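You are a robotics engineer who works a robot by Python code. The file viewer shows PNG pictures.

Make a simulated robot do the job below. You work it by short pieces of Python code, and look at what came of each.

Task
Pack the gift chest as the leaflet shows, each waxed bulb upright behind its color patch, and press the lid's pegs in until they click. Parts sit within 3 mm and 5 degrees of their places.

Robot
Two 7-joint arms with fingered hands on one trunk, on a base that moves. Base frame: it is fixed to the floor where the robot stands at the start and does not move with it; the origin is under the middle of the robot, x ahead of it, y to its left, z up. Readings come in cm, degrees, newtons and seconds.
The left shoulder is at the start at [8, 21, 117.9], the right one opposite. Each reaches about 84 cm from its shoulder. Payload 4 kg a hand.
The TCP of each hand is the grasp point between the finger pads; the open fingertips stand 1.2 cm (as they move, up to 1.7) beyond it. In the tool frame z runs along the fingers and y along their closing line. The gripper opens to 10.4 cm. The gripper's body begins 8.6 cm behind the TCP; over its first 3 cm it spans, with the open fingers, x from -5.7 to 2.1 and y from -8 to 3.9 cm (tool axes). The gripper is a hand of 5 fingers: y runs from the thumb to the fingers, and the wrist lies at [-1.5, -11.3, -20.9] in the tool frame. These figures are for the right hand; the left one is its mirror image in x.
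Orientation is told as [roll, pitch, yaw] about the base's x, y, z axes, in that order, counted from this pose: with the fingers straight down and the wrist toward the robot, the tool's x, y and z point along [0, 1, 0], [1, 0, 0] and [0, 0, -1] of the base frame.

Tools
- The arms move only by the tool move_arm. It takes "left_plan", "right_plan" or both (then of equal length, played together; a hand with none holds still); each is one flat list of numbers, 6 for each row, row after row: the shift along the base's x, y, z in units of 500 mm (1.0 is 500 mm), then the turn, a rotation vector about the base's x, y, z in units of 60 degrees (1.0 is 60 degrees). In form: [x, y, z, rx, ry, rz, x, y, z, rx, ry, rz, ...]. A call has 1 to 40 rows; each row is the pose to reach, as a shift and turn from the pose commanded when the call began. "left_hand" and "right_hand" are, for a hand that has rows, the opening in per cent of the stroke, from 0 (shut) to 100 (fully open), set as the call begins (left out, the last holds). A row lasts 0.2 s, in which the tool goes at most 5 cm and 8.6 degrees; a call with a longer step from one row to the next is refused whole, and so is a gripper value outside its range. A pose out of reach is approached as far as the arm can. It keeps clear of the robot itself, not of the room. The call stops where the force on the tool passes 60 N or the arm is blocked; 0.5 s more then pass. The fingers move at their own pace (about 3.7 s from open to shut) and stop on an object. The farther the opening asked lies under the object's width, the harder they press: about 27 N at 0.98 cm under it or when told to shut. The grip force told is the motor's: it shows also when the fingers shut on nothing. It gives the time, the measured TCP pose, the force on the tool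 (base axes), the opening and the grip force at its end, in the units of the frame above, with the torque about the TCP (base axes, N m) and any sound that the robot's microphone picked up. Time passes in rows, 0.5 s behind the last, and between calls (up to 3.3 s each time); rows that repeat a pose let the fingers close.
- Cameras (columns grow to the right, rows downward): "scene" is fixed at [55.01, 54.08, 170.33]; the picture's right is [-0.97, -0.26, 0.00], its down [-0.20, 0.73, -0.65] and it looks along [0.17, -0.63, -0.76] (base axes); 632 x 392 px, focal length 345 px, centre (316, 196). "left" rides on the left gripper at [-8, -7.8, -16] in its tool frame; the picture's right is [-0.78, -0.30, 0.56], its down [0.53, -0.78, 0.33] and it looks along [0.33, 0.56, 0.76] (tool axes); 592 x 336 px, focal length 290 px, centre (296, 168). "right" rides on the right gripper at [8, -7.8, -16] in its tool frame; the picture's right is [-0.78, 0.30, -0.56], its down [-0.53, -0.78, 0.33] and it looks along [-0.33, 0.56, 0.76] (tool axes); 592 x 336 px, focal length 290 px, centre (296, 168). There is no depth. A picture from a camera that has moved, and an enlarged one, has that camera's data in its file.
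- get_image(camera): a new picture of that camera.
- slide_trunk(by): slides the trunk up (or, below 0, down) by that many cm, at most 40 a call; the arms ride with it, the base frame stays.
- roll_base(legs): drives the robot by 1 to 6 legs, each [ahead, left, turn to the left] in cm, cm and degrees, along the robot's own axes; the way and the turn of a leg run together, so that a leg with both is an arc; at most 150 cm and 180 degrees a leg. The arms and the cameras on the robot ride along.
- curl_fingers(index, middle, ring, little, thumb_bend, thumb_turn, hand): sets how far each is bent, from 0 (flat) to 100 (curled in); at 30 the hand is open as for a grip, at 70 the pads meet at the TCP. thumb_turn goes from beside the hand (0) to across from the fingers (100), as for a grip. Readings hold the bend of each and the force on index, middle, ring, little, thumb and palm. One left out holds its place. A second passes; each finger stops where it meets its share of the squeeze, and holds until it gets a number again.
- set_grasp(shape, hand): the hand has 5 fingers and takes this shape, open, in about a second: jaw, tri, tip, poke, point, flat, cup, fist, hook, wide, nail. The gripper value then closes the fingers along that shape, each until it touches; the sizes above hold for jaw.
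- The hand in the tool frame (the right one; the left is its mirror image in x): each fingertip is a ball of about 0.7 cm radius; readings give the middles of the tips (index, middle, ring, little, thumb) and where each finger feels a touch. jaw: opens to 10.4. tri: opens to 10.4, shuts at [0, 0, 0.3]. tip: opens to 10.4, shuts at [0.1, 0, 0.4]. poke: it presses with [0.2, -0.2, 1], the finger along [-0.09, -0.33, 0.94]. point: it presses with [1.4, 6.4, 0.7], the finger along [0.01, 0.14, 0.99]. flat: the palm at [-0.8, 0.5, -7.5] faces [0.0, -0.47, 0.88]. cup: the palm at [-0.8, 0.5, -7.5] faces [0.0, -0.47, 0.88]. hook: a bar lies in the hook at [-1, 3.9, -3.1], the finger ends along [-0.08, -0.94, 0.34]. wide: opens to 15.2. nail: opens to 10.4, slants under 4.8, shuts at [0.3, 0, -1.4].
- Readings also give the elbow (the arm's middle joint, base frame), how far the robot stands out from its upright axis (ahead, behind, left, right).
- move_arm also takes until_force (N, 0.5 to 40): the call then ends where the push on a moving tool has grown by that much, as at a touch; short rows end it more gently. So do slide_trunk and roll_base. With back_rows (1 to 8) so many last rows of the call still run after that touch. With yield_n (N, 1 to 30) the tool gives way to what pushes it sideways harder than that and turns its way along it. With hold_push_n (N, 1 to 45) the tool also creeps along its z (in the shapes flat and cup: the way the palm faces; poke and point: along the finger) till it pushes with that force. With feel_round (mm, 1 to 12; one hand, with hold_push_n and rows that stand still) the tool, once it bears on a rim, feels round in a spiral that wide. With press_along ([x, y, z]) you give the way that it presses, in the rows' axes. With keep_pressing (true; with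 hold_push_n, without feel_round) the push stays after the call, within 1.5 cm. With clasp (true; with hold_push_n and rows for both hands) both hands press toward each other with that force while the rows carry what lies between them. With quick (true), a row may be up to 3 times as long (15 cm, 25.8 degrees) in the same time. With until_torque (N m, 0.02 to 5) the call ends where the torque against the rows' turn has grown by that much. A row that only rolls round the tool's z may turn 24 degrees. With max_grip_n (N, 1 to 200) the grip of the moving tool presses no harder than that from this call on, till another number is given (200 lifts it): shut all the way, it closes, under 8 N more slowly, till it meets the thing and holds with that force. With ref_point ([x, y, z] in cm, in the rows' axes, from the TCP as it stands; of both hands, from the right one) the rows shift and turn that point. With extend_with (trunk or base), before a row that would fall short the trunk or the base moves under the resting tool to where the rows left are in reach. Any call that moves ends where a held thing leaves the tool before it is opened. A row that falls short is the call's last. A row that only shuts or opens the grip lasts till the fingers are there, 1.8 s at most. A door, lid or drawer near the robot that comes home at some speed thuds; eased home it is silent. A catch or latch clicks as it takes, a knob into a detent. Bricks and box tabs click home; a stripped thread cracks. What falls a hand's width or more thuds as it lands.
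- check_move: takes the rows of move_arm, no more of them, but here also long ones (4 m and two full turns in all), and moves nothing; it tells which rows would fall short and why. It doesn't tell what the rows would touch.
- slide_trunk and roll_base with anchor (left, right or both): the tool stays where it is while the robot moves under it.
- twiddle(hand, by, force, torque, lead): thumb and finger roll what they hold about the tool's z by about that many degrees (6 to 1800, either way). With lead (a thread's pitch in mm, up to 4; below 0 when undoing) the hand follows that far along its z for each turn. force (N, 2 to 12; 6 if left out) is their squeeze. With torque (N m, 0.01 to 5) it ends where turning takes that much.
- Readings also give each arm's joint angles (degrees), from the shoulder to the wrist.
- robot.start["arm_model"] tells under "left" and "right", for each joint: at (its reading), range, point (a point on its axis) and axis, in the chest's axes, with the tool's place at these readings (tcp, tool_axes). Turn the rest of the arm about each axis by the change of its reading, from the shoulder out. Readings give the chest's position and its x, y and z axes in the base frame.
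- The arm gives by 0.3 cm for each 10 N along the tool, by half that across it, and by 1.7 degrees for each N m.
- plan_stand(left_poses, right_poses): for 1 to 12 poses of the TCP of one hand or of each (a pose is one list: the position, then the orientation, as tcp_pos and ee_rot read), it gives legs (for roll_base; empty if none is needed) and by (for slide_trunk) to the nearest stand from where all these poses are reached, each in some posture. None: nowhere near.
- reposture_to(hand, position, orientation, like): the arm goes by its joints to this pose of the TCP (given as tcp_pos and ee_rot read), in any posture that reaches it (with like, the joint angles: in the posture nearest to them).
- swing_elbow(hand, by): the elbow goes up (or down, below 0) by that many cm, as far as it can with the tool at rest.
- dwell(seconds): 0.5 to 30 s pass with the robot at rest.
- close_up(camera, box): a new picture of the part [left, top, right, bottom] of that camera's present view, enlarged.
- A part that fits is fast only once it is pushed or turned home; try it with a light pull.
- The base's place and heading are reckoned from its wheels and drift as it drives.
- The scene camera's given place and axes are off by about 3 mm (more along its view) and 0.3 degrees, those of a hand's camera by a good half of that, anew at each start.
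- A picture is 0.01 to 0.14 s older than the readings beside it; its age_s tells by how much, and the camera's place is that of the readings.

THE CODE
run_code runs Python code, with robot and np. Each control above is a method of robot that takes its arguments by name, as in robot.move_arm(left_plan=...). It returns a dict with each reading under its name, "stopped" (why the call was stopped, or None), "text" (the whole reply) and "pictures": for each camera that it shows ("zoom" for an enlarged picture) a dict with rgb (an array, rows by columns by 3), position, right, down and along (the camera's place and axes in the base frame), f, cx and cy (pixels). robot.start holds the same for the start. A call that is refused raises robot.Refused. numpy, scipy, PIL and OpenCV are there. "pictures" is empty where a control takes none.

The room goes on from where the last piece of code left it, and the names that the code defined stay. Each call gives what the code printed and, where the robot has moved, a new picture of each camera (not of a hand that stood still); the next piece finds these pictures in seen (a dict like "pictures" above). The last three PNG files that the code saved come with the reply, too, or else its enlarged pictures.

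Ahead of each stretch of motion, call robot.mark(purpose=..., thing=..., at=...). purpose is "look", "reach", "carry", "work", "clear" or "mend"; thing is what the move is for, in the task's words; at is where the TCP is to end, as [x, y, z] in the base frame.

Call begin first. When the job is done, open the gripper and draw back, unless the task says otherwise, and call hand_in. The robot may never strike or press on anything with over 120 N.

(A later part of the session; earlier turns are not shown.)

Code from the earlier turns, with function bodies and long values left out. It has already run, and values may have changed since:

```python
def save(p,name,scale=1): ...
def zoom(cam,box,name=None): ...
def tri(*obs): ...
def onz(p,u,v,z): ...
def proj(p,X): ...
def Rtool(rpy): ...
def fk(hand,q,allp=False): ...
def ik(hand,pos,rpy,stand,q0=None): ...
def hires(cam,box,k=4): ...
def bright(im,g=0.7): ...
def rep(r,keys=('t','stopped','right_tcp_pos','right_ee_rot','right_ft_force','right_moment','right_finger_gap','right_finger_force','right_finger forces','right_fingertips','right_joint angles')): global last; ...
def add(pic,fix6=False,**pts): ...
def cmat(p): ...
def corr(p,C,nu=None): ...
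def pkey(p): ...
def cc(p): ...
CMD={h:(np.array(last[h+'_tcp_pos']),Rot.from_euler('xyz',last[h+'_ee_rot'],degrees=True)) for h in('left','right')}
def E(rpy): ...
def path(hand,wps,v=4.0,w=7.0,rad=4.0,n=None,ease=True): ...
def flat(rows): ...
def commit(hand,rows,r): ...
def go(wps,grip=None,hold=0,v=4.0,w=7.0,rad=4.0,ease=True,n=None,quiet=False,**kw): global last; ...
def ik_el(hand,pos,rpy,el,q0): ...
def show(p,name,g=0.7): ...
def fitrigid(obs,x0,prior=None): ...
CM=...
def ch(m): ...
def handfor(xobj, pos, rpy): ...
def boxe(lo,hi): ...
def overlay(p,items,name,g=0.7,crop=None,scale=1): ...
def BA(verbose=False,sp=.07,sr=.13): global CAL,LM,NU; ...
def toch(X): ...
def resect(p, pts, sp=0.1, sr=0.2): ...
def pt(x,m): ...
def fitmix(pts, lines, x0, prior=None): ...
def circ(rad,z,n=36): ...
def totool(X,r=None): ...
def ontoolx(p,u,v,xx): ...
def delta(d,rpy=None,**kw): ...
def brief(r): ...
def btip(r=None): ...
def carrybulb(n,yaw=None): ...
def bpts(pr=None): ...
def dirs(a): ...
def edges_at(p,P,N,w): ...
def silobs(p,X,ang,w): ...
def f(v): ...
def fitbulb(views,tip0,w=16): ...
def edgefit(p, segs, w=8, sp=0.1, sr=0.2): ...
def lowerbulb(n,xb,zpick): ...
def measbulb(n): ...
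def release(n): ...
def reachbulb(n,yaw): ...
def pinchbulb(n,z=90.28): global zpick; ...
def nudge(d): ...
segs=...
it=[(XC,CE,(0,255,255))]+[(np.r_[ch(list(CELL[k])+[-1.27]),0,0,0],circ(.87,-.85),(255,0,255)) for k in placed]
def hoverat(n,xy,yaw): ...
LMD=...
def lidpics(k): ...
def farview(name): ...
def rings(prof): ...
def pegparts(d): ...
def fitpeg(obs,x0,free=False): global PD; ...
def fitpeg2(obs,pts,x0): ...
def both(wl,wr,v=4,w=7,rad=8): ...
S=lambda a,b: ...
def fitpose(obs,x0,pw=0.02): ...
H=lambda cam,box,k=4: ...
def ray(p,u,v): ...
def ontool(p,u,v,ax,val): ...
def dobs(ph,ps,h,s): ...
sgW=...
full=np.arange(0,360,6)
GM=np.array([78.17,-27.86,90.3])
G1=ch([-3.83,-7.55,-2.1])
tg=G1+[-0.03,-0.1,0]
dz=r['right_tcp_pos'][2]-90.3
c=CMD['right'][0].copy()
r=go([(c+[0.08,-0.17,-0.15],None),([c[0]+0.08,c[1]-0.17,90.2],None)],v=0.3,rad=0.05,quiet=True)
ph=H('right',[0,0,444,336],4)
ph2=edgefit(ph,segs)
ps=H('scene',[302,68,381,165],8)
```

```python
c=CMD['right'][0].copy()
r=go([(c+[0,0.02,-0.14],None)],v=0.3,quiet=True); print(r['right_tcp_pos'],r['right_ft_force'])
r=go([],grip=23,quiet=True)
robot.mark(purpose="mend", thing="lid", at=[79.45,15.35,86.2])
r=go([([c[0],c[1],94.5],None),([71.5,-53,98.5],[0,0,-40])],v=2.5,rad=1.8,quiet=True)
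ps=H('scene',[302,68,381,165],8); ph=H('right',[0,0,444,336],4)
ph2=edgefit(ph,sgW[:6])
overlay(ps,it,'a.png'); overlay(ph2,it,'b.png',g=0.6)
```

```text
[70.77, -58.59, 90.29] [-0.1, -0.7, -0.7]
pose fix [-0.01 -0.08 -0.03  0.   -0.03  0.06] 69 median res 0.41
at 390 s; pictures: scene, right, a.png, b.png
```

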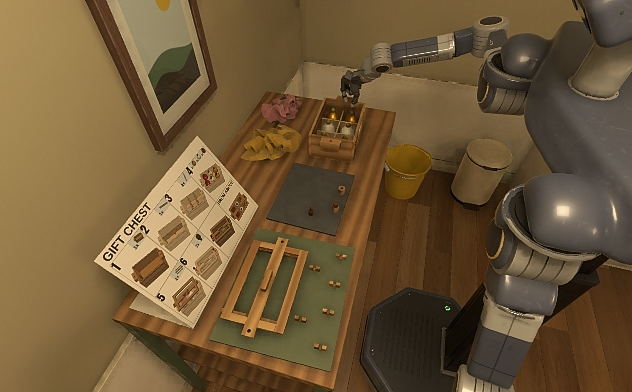

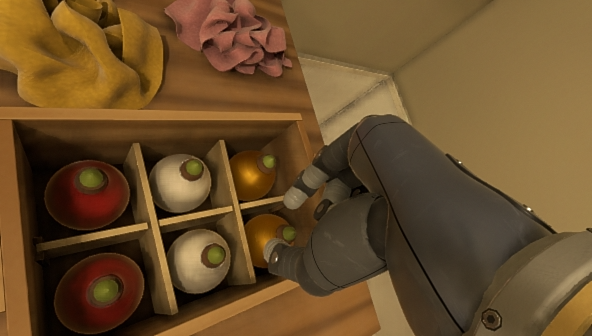

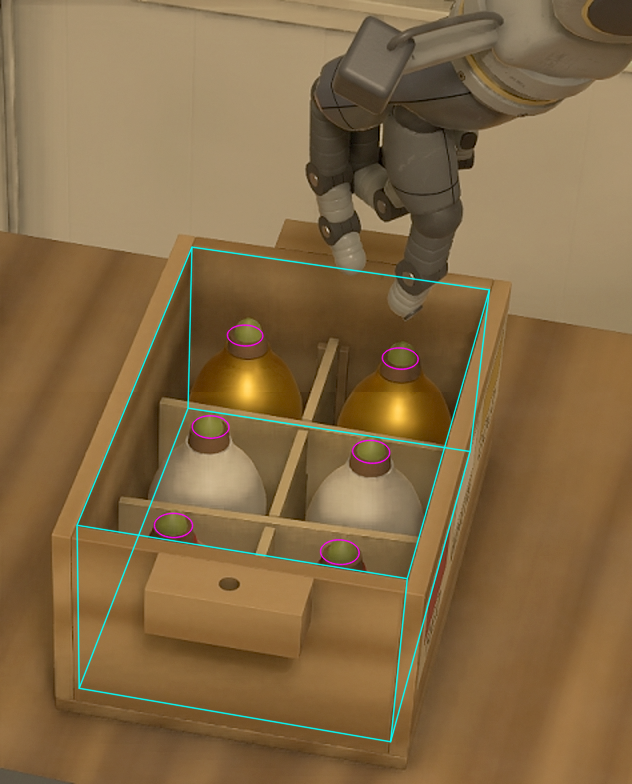

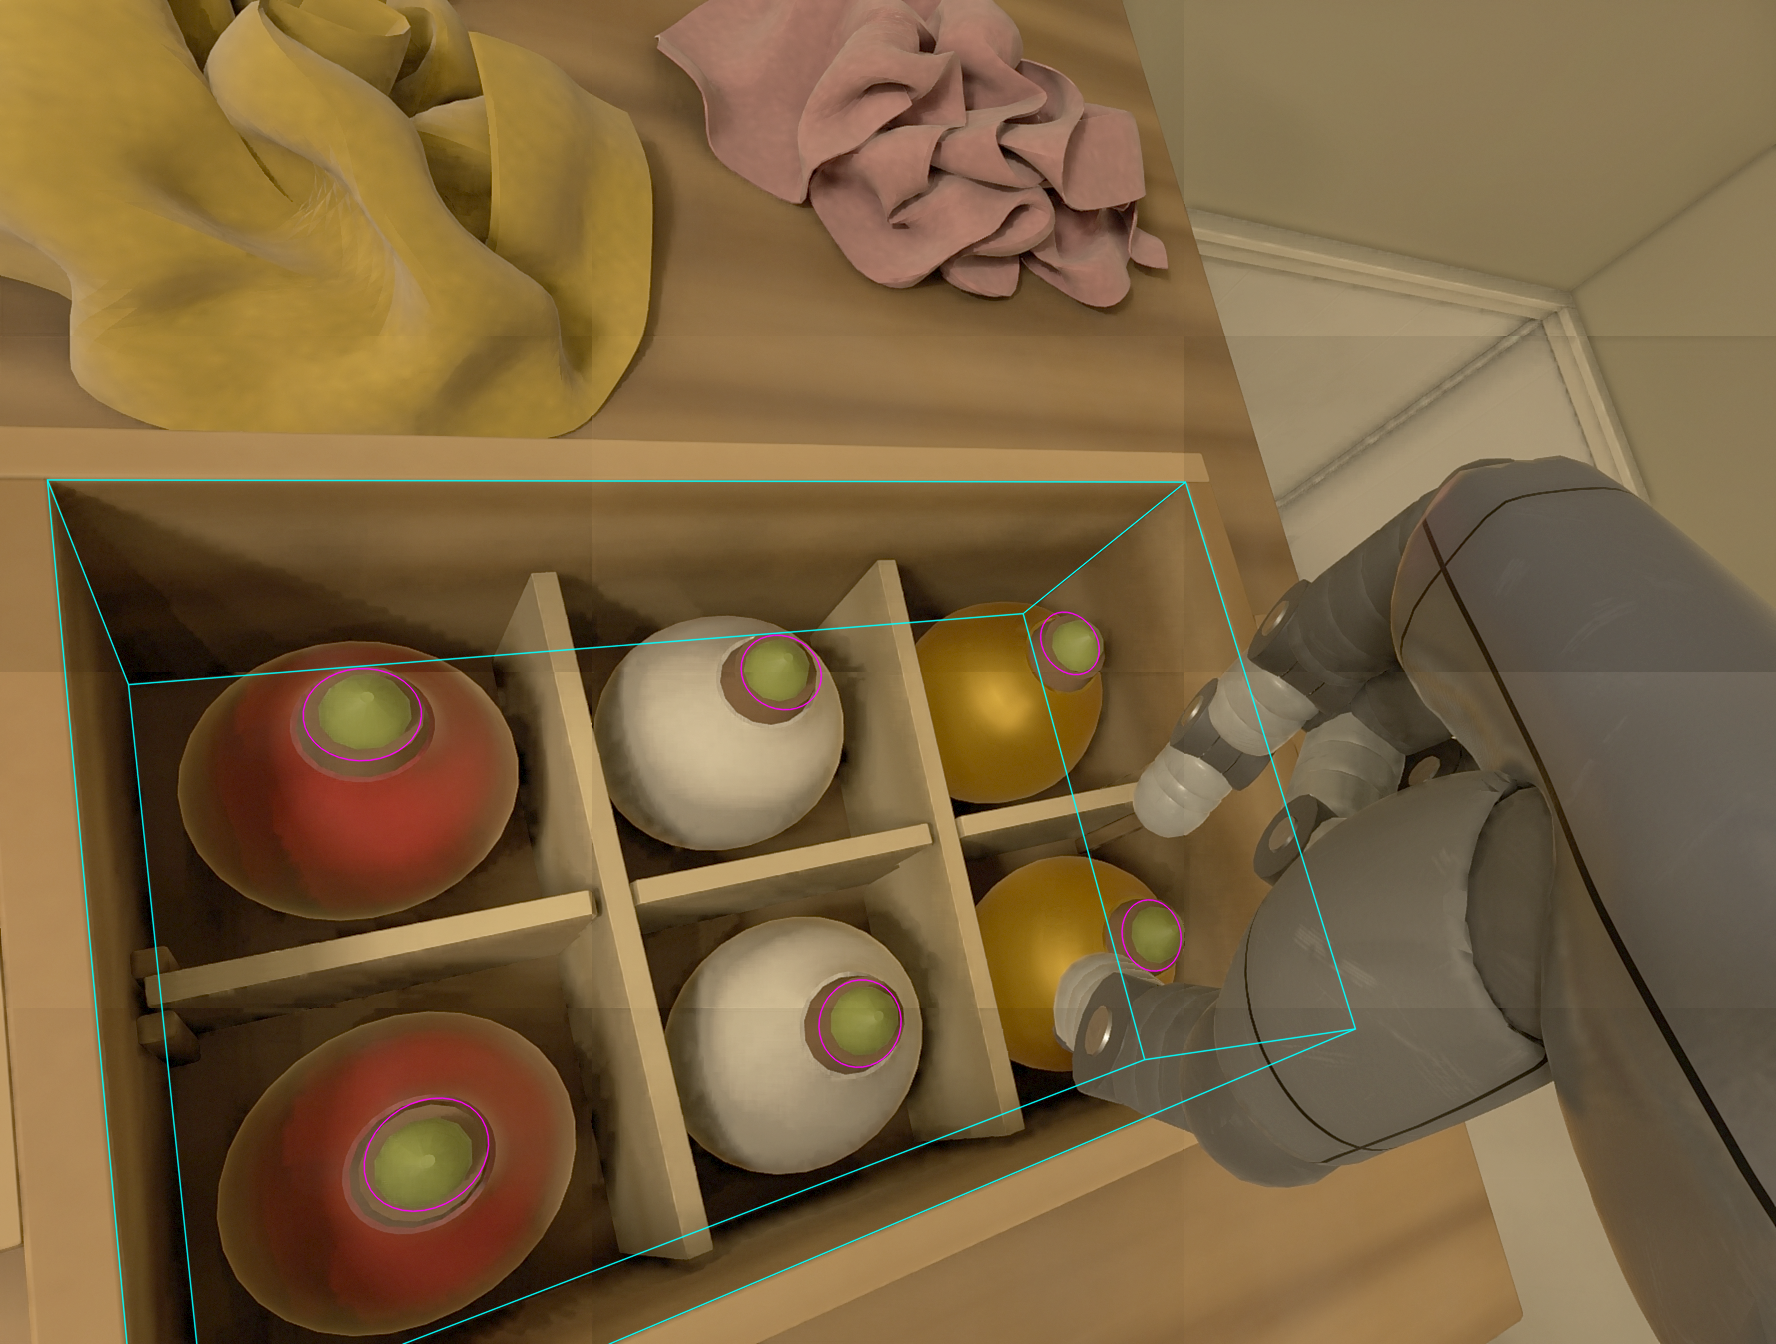

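```python
sgA=[S([7.45,-10.5,0],[7.45,10.5,0]),S([8.35,-11.5,0],[8.35,11.5,0]),S([7,-11.2,0],[3,-11.2,0]),S([7,-12.08,0],[4,-12.08,0]),S([7,11.2,0],[-5.5,11.2,0]),S([-7.45,-3,0],[-7.45,5,0]),S([-8.35,-5,0],[-8.35,3,0])]
ph2=edgefit(ph,sgA)
tips=dict(red2=(366,697),red1=(427,1161),white2=(788,657),white1=(878,1016),gold2=(1090,636),gold1=(1171,928))
for n,a in tips.items():
    X=onz(ph2,*a,91.15); print(n,toch(X),end=' ')
    fitbulb([(ph2,full)],X)
print('near div',[toch(onz(ph2,*uv,88.3)) for uv in [(531,574),(556,572),(690,1258),(712,1248)]])
print('far div',[toch(onz(ph2,*uv,88.3)) for uv in [(878,561),(895,560),(1005,1135),(1024,1128)]])
```

```text
pose fix [-0.   -0.05 -0.06 -0.06 -0.03  0.03] 97 median res 0.46
red2 [ 3.92  7.56 -1.26] bulb [ 3.89  7.54 -1.26] median res 0.41
red1 [-3.96  7.66 -1.26] bulb [-3.99  7.65 -1.2 ] median res 0.03
white2 [ 3.93  0.12 -1.26] bulb [ 3.9   0.1  -1.26] median res 0.44
white1 [-3.82 -0.05 -1.26] bulb [-3.85 -0.08 -1.26] median res 0.18
gold2 [ 3.75 -7.64 -1.26] bulb [ 3.75 -7.74 -1.26] median res 0.85
gold1 [-3.82 -7.58 -1.26] bulb [-3.89 -7.7  -1.26] median res 2.11
near div [array([ 7.3 ,  4.16, -4.11]), array([ 7.32,  3.66, -4.11]), array([-7.21,  3.57, -4.11]), array([-7.19,  3.15, -4.11])]
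far div [array([ 7.25, -3.84, -4.11]), array([ 7.26, -4.31, -4.11]), array([-7.25, -3.45, -4.11]), array([-7.27, -3.96, -4.11])]
at 390 s; pictures: none, as the robot has not moved
```

```python
r=robot.set_grasp(shape='tri',hand='right')
r=go([([76,-20,100],[0,-1,-18]),([79.48,15.3,95],[0,-2.5,1.3]),([79.48,15.3,86.15],None)],grip=32,v=4.5,rad=4)
ph=H('right',[0,0,444,336],4); show(ph,'b.png')
```

```text
t 395.9
stopped None
right_tcp_pos [79.34, 15.21, 86.23]
right_ee_rot [-0.1, -2.5, 1.3]
right_ft_force [-0.5, -0.3, -0.1]
right_moment [-0.02, 0.01, -0.01]
right_finger_gap 3.25
right_finger_force 0.0
right_finger forces [0.0, 0.0, 0.0, 0.1, 0.1, 0.1]
right_fingertips [[0.93, 2.37, 0.41], [-0.94, 2.29, 0.41], [-2.58, -0.74, -5.48], [-3.61, -0.78, -6.18], [0.03, -2.51, 0.3]]
right_joint angles [-24.1, 68.5, -97.7, 40.2, 38.3, -58.6, 85.6]
* right joints allow a turn about the tool's z of [30.0, -50.0]
cmd [79.48 15.3  86.15] [-0.  -2.5  1.3]
at 396 s; pictures: scene, right, b.png
```

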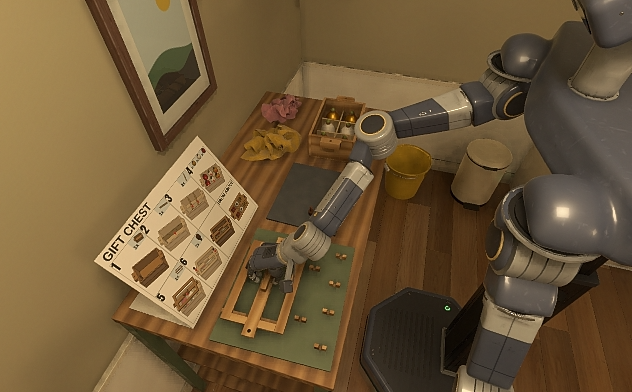

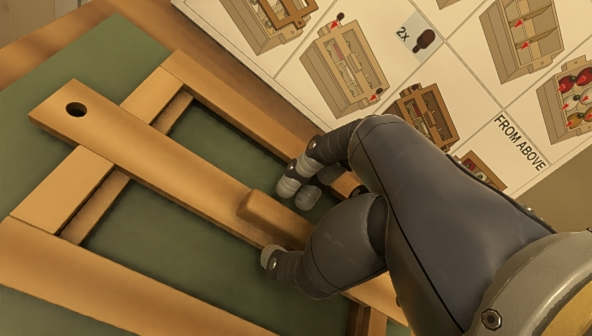

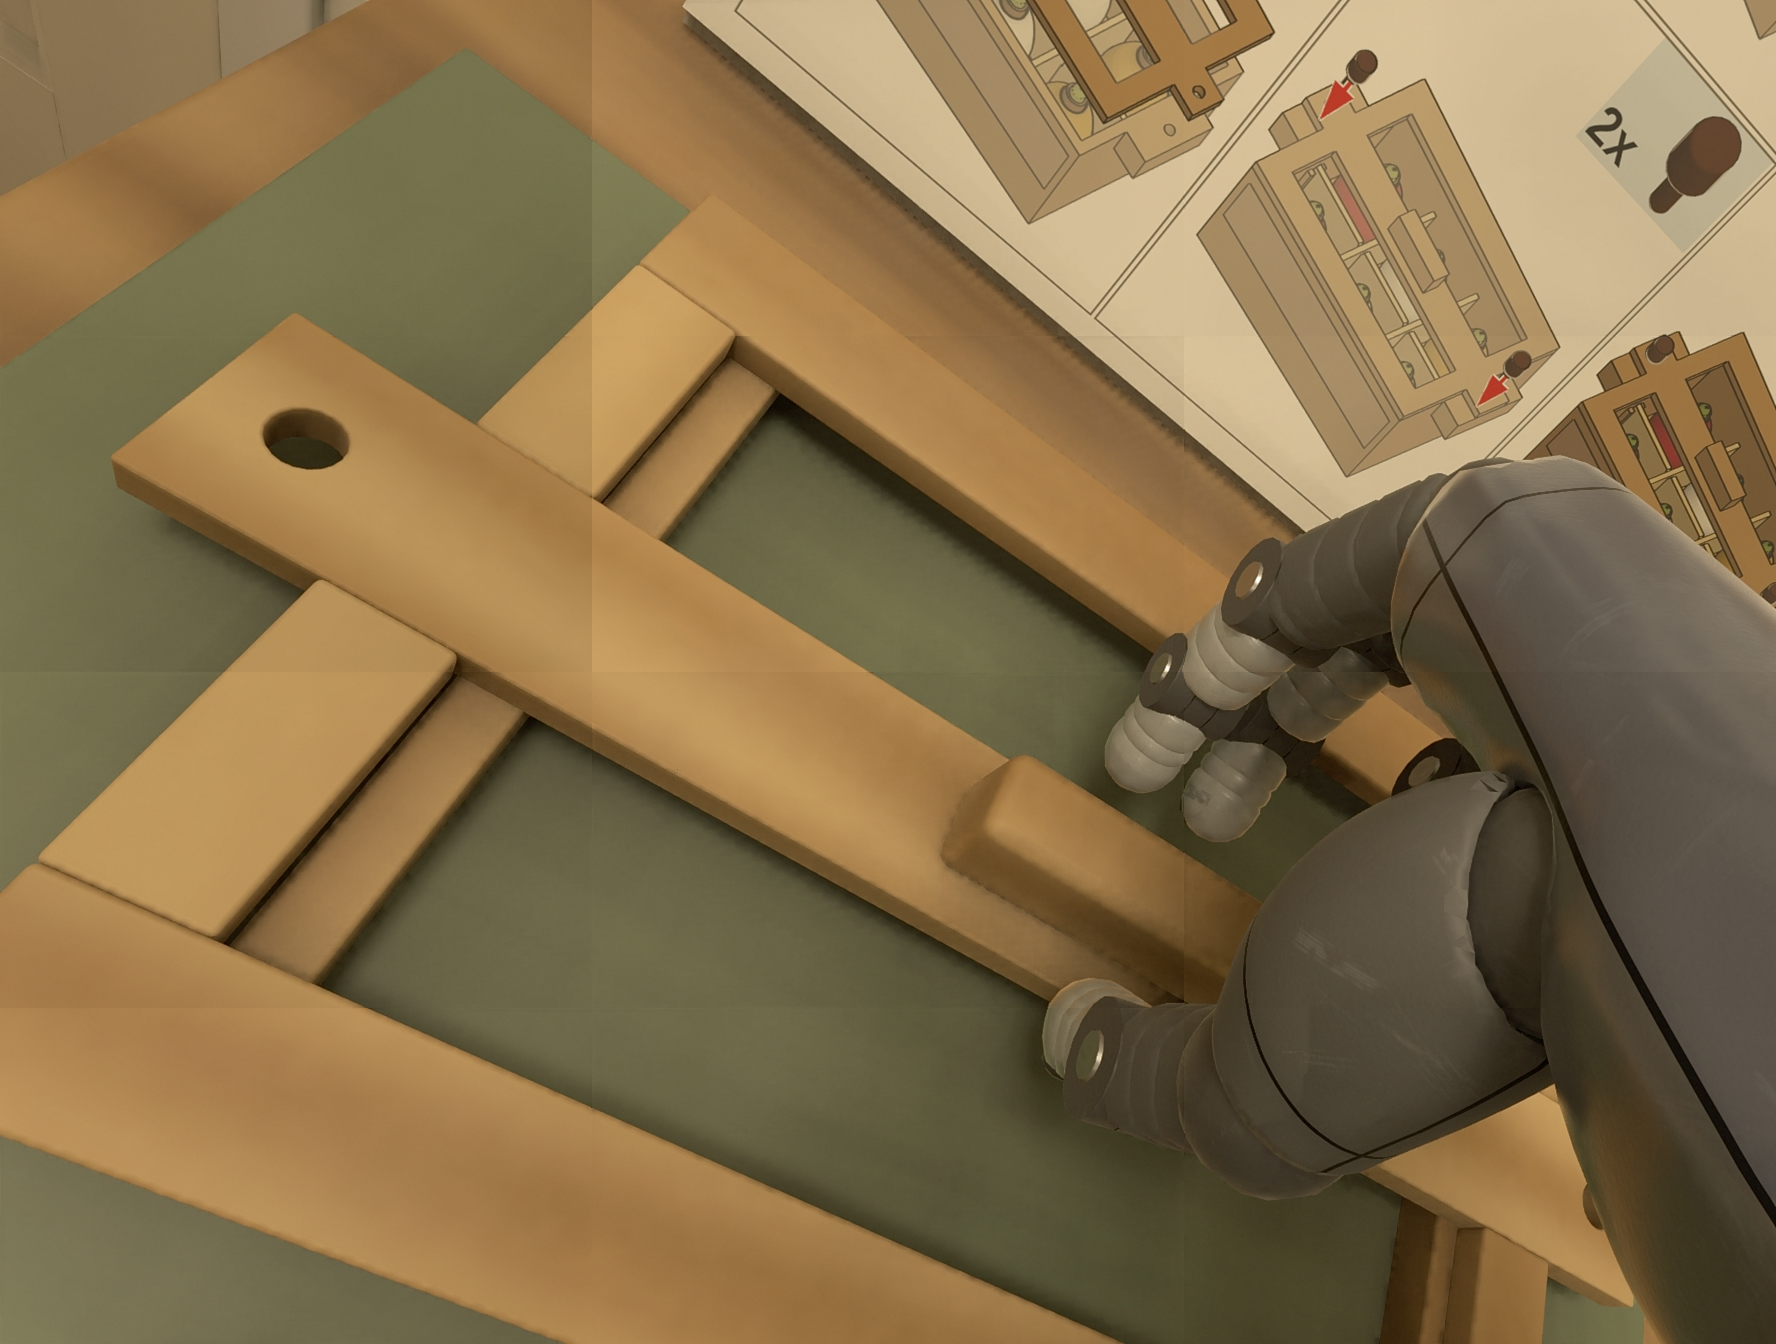

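```python
r=go([],grip=0,max_grip_n=16,quiet=True); print(r['right_finger forces'],r['right_tcp_pos'])
assert r['right_finger forces'][4]>8
robot.mark(purpose="mend", thing="lid", at=[74.68,-50.85,94.75])
r=go([([79.48,15.3,95],None),([77,-20,99.5],[0,-2.5,1]),([74.7,-50.85,99.5],[0,-2.5,0.7]),([74.7,-50.85,95.5],None)],v=4,rad=3.5)
print(LMD)
ph=H('right',[0,0,444,336],4); show(ph,'b.png')
ps=H('scene',[302,90,381,139],16); show(ps,'a.png')
```

```text
[8.6, 6.6, 0.1, 0.0, 15.2, 0.1] [79.38, 15.22, 86.22]
t 403.2
stopped None
right_tcp_pos [74.75, -50.75, 95.55]
right_ee_rot [0.0, -2.5, 0.8]
right_ft_force [0.0, 0.2, -1.5]
right_moment [0.01, -0.01, 0.02]
right_finger_gap 1.11
right_finger_force 15.8
right_finger forces [8.5, 6.2, 0.0, 0.0, 14.7, 0.1]
right_fingertips [[0.81, 1.17, 0.36], [-0.88, 1.2, 0.28], [-2.52, -0.54, -6.41], [-3.73, -0.52, -7.12], [-0.06, -1.43, 0.28]]
right_joint angles [81.5, 84.4, -108.0, 77.3, 93.3, -31.9, -7.3]
* right_touch [[0.8, 0.65, 0.41], [-0.92, 0.64, 0.27], None, None, [-0.07, -0.86, 0.29]]
* right joints allow a turn about the tool's z of [0.0, -90.0]
cmd [ 74.7  -50.85  95.5 ] [ 0.  -2.5  0.7]
{'lh1': (0, -13.38, 0), 'lh2': (0, 13.38, 0), 'lc1': (8.35, -12.08, 0), 'lc2': (-8.35, -12.08, 0), 'lc3': (-8.35, 12.08, 0), 'lc4': (8.35, 12.08, 0), 'le1': (1.6, -14.68, 0), 'le2': (-1.6, -14.68, 0), 'le3': (1.6, 14.68, 0), 'le4': (-1.6, 14.68, 0)}
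at 403 s; pictures: scene, right, b.png, a.png
```

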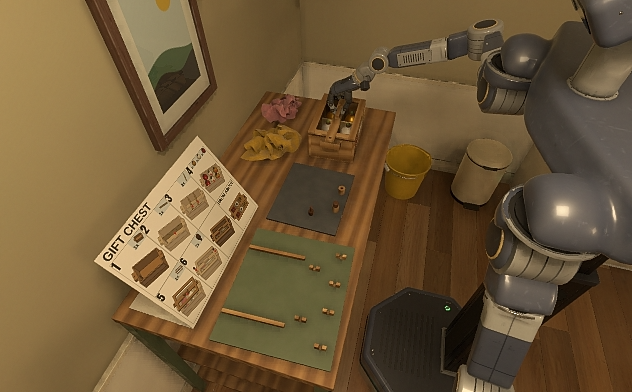

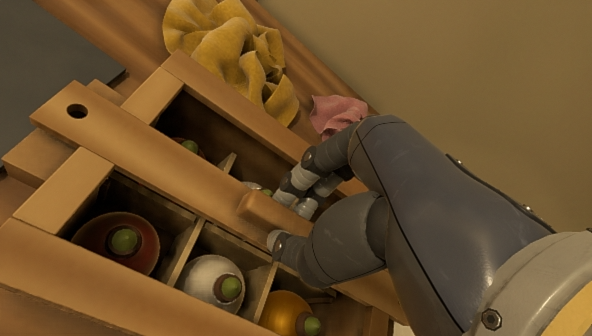

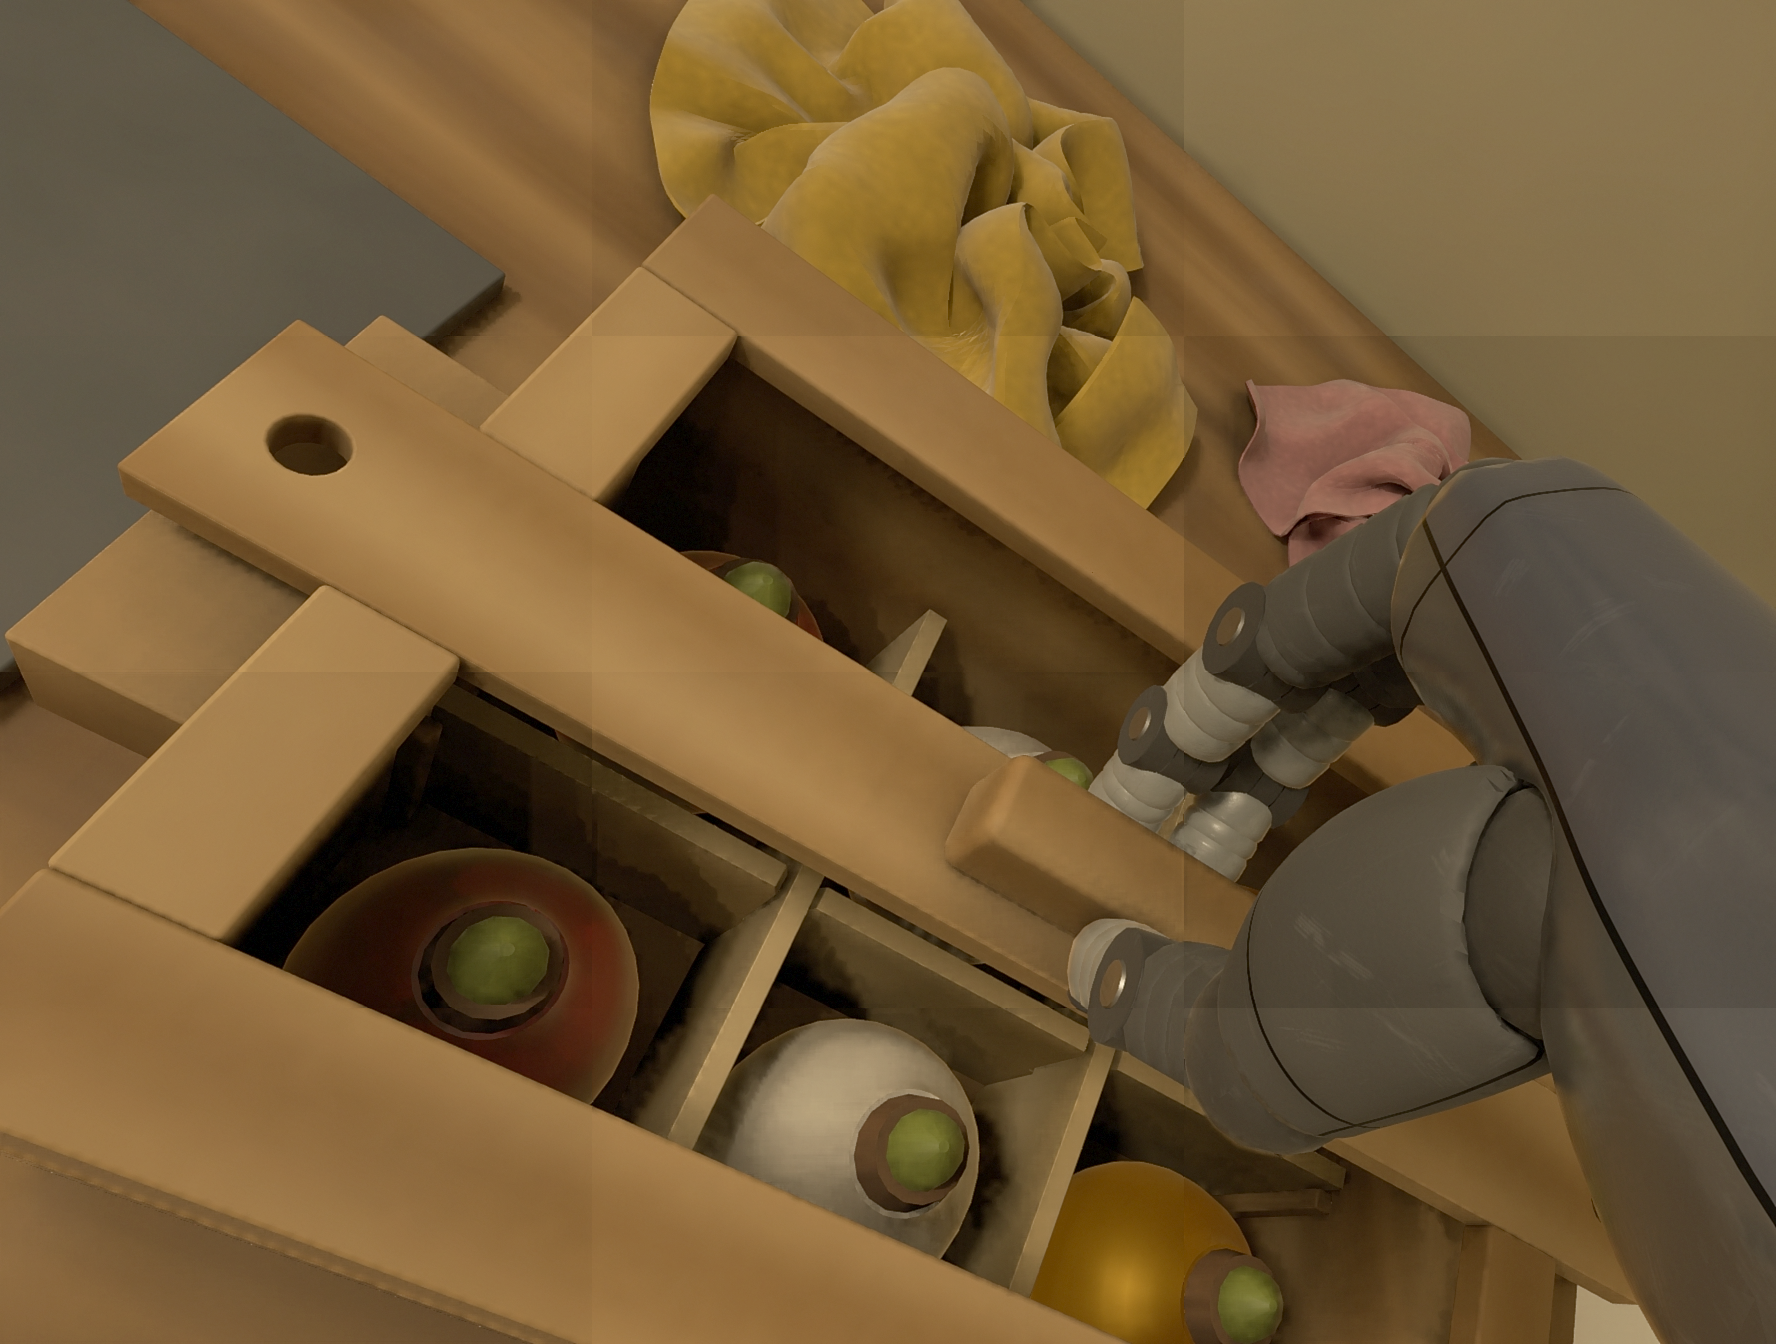

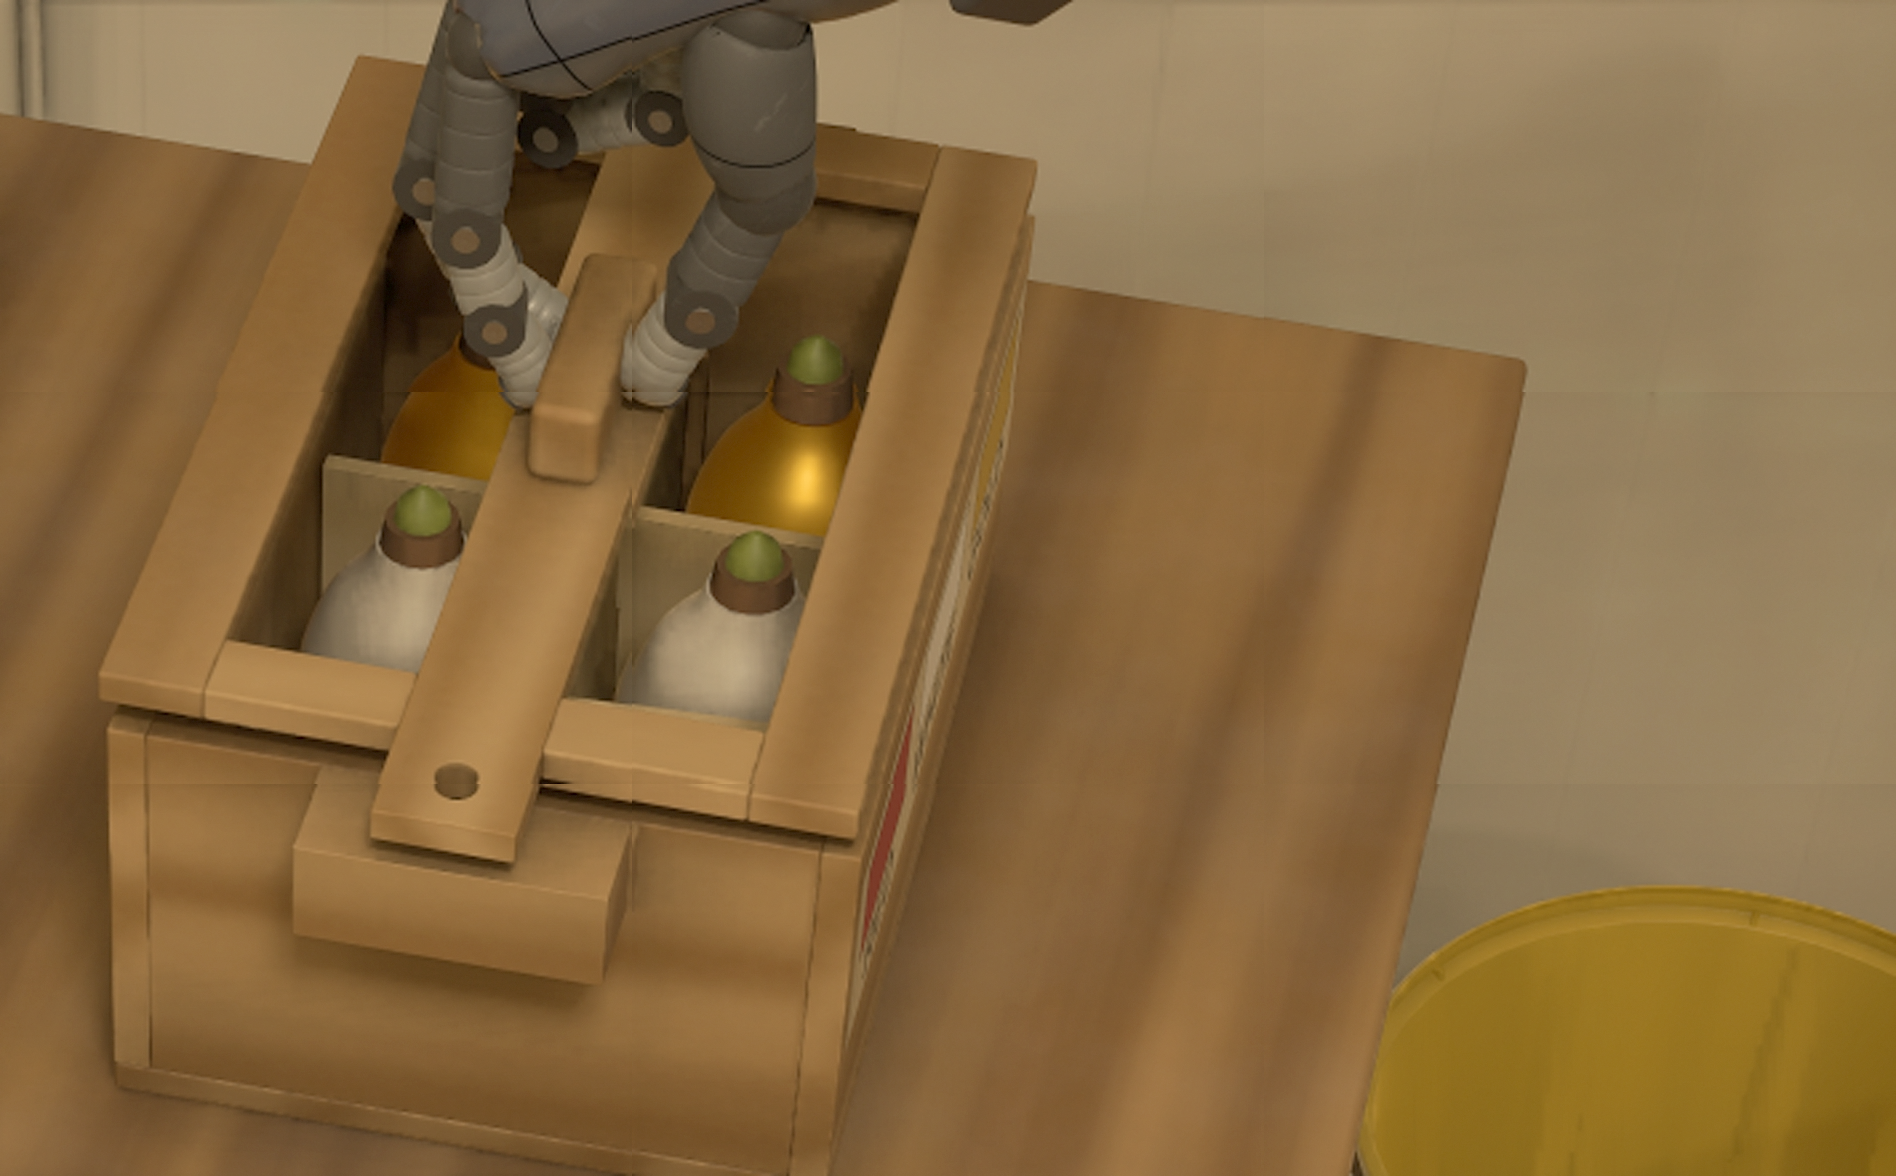

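```python
ph2=resect(ph,[(ch(CM['lug1']),(382,315)),(ch(CM['lug2']),(4,636)),(ch([-3.97,7.66,-1.26]),(507,949)),(ch([-3.84,-.06,-1.26]),(937,1145)),(ch([-3.84,-7.6,-1.26]),(1264,1301)),(ch([7.3,4.16,-4.11]),(931,609))])
for n,uv in dict(c_nf=(107,728),c_nr=(861,856),lug1=(294,847),lug2=(608,901),c_fr=(1035,216)).items(): print(n,np.array(proj(ps,ch(CM[n])))-uv)
LM2=dict(LMD); LM2['lh2']=(0,13.45,0); LM2['lh1']=(0,-13.45,0)
obs=[(ph2,LM2[n],uv,1) for n,uv in dict(le3=(298,319),le4=(117,467),lh2=(309,445),lc4=(713,194)).items()]+[(ps,LM2[n],uv,1) for n,uv in dict(lc4=(100,676),lc3=(857,811),lc1=(359,56),lc2=(1037,159),le3=(371,813),le4=(515,838),lh2=(456,781)).items()]
xl=fitpose(obs,[74.6,-50.7,94,0,0,0.8]); print(xl,toch(xl[:3]),toch(pt(xl,LM2['lh1'])),toch(pt(xl,LM2['lh2'])))
hp,hr=handfor(xl,ch([0,0,0.8]),[0,0,0.78]); print(hp,hr.as_euler('xyz',degrees=True))
```

```text
resect [ 0.04 -0.09 -0.01 -0.11  0.18  0.15] [[1.2, -0.3], [0.2, 0.8], [-1.4, -1.2], [2.7, 0.6], [0.1, 0.1], [-3.2, 0.0]]
c_nf [ 1.80263405 -7.45212526]
c_nr [ -8.55300411 -14.62985224]
lug1 [  0.35221642 -18.19240442]
lug2 [  0.2409942  -20.45144806]
c_fr [-9.95866062  1.04263044]
res [ -1.    5.5  -3.6   4.   -6.4   2.4  -3.7   4.7  -2.7  -2.2 -12.3  -2.5
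   3.6  -2.7  -4.6   1.8  -4.3  -8.1  -3.3  -6.6  -3.7   0.1]
[ 74.69958196 -50.53921743  93.9665532   -1.61959469  -0.86595292
   0.22091036] [0.09 0.19 1.55] [ -0.05 -13.25   1.93] [ 0.23 13.64  1.17]
[ 74.63899595 -51.08516363  94.73588913] [ 1.62745103 -1.6469576   1.21244114]
at 403 s; pictures: none, as the robot has not moved
```

```python
ps=H('scene',[298,88,377,186],8)
overlay(ps,[],'a.png',crop=(0,0,632,600),scale=2)
for n in ['c_nf','c_nr','lug1','lug2','c_fr']: print(n,2*np.array(proj(ps,ch(CM[n]))))
pzh=H('right',[0,63,148,189],8); show(pzh,'b.png',g=0.55)
```

```text
c_nf [168.80263405 748.54787474]
c_nr [912.44699589 869.37014776]
lug1 [354.35221642 856.80759558]
lug2 [668.2409942  908.54855194]
c_fr [1085.04133938  245.04263044]
at 403 s; pictures: a.png, b.png
```

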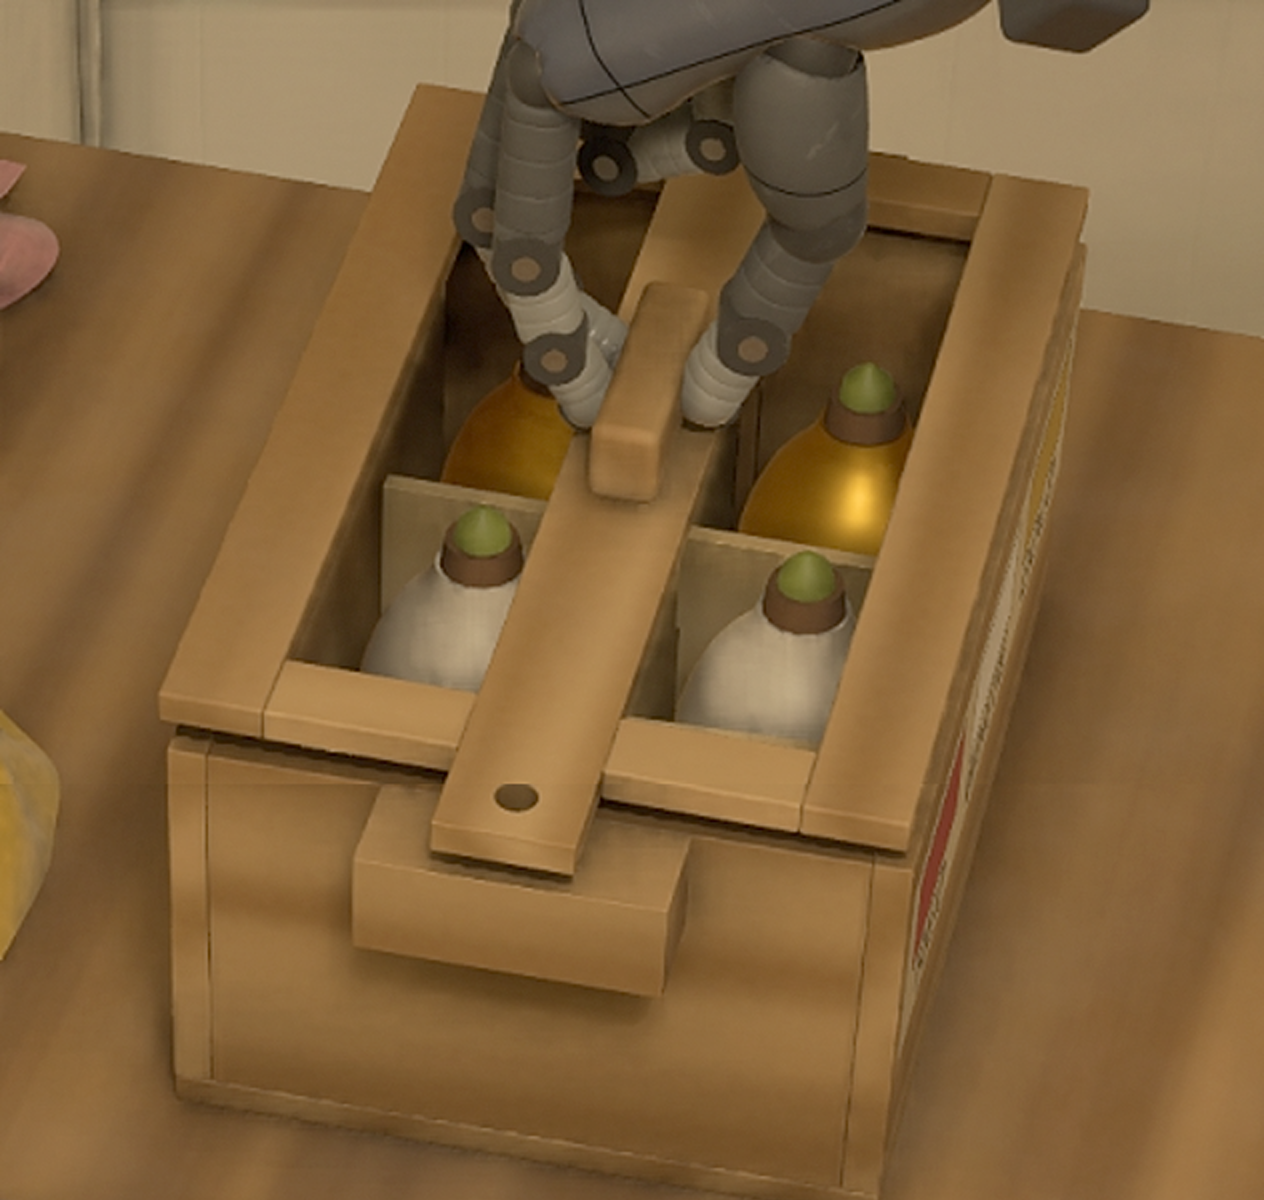

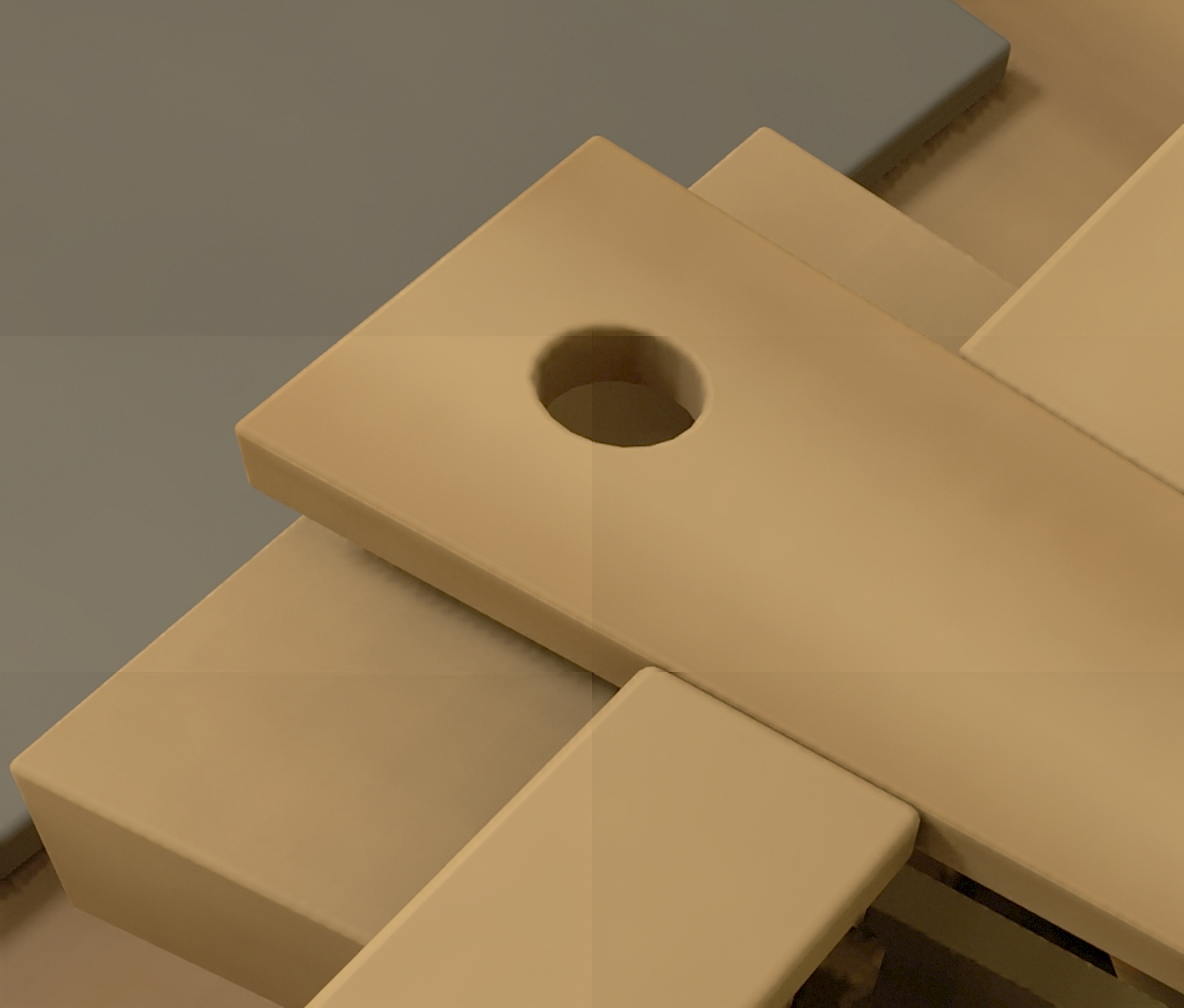

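```python
def lidfit(ph2,ps,hd_,sd):
    obs=[(ph2,LM2[n],uv,1) for n,uv in hd_.items()]+[(ps,LM2[n],np.array(uv)/2,2) for n,uv in sd.items()]
    xl=fitpose(obs,[74.6,-50.7,93.5,0,0,0.8]); print(np.round(xl,2),'centre',toch(xl[:3]),'far',toch(pt(xl,LM2['lh1'])),'near',toch(pt(xl,LM2['lh2']))); return xl
xl=lidfit(ph2,ps,dict(le3=(298.5,318.5),le4=(116,467),lh2=(310,445),lc4=(713,193)),dict(lc4=(160,697),lc3=(909,824),lc1=(418,84),lc2=(1088,188),le3=(431,824),le4=(575,849),lh2=(516,796)))
hp,hr=handfor(xl,ch([0,0,0.8]),[0,0,0.78]); print(hp,hr.as_euler('xyz',degrees=True))
```

```text
res [ 1.4  1.2  0.   0.9 -3.2 -0.7 -0.4  1.  -1.2 -2.4 -0.7 -0.2 -0.3  0.6
 -0.2 -0.6 -1.2 -1.7  0.3 -1.3 -0.7  2.5]
[ 74.75 -50.63  94.02  -0.86  -0.65   0.58] centre [0.14 0.1  1.61] far [  0.09 -13.34   1.81] near [ 0.19 13.55  1.41]
[ 74.57998666 -50.97816693  94.68742623] [ 0.85993074 -1.85521425  0.86890389]
at 403 s; pictures: none, as the robot has not moved
```

```python
r=go([([74.6,-50.94,94.82],hr)],v=0.4,quiet=True); print(r['right_tcp_pos'],r['right_ee_rot'],r['right_ft_force'])
ph=H('right',[0,0,444,336],4); show(ph,'b.png')
ps=H('scene',[298,88,377,186],8); overlay(ps,[],'a.png',crop=(0,0,632,600),scale=2)
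pzh=H('right',[40,90,114,132],8); show(pzh,'c.png',g=0.4)
```

```text
[74.55, -51.05, 94.91] [0.8, -1.6, 0.6] [-0.2, 0.2, -0.2]
at 404 s; pictures: scene, right, b.png, a.png, c.png
```

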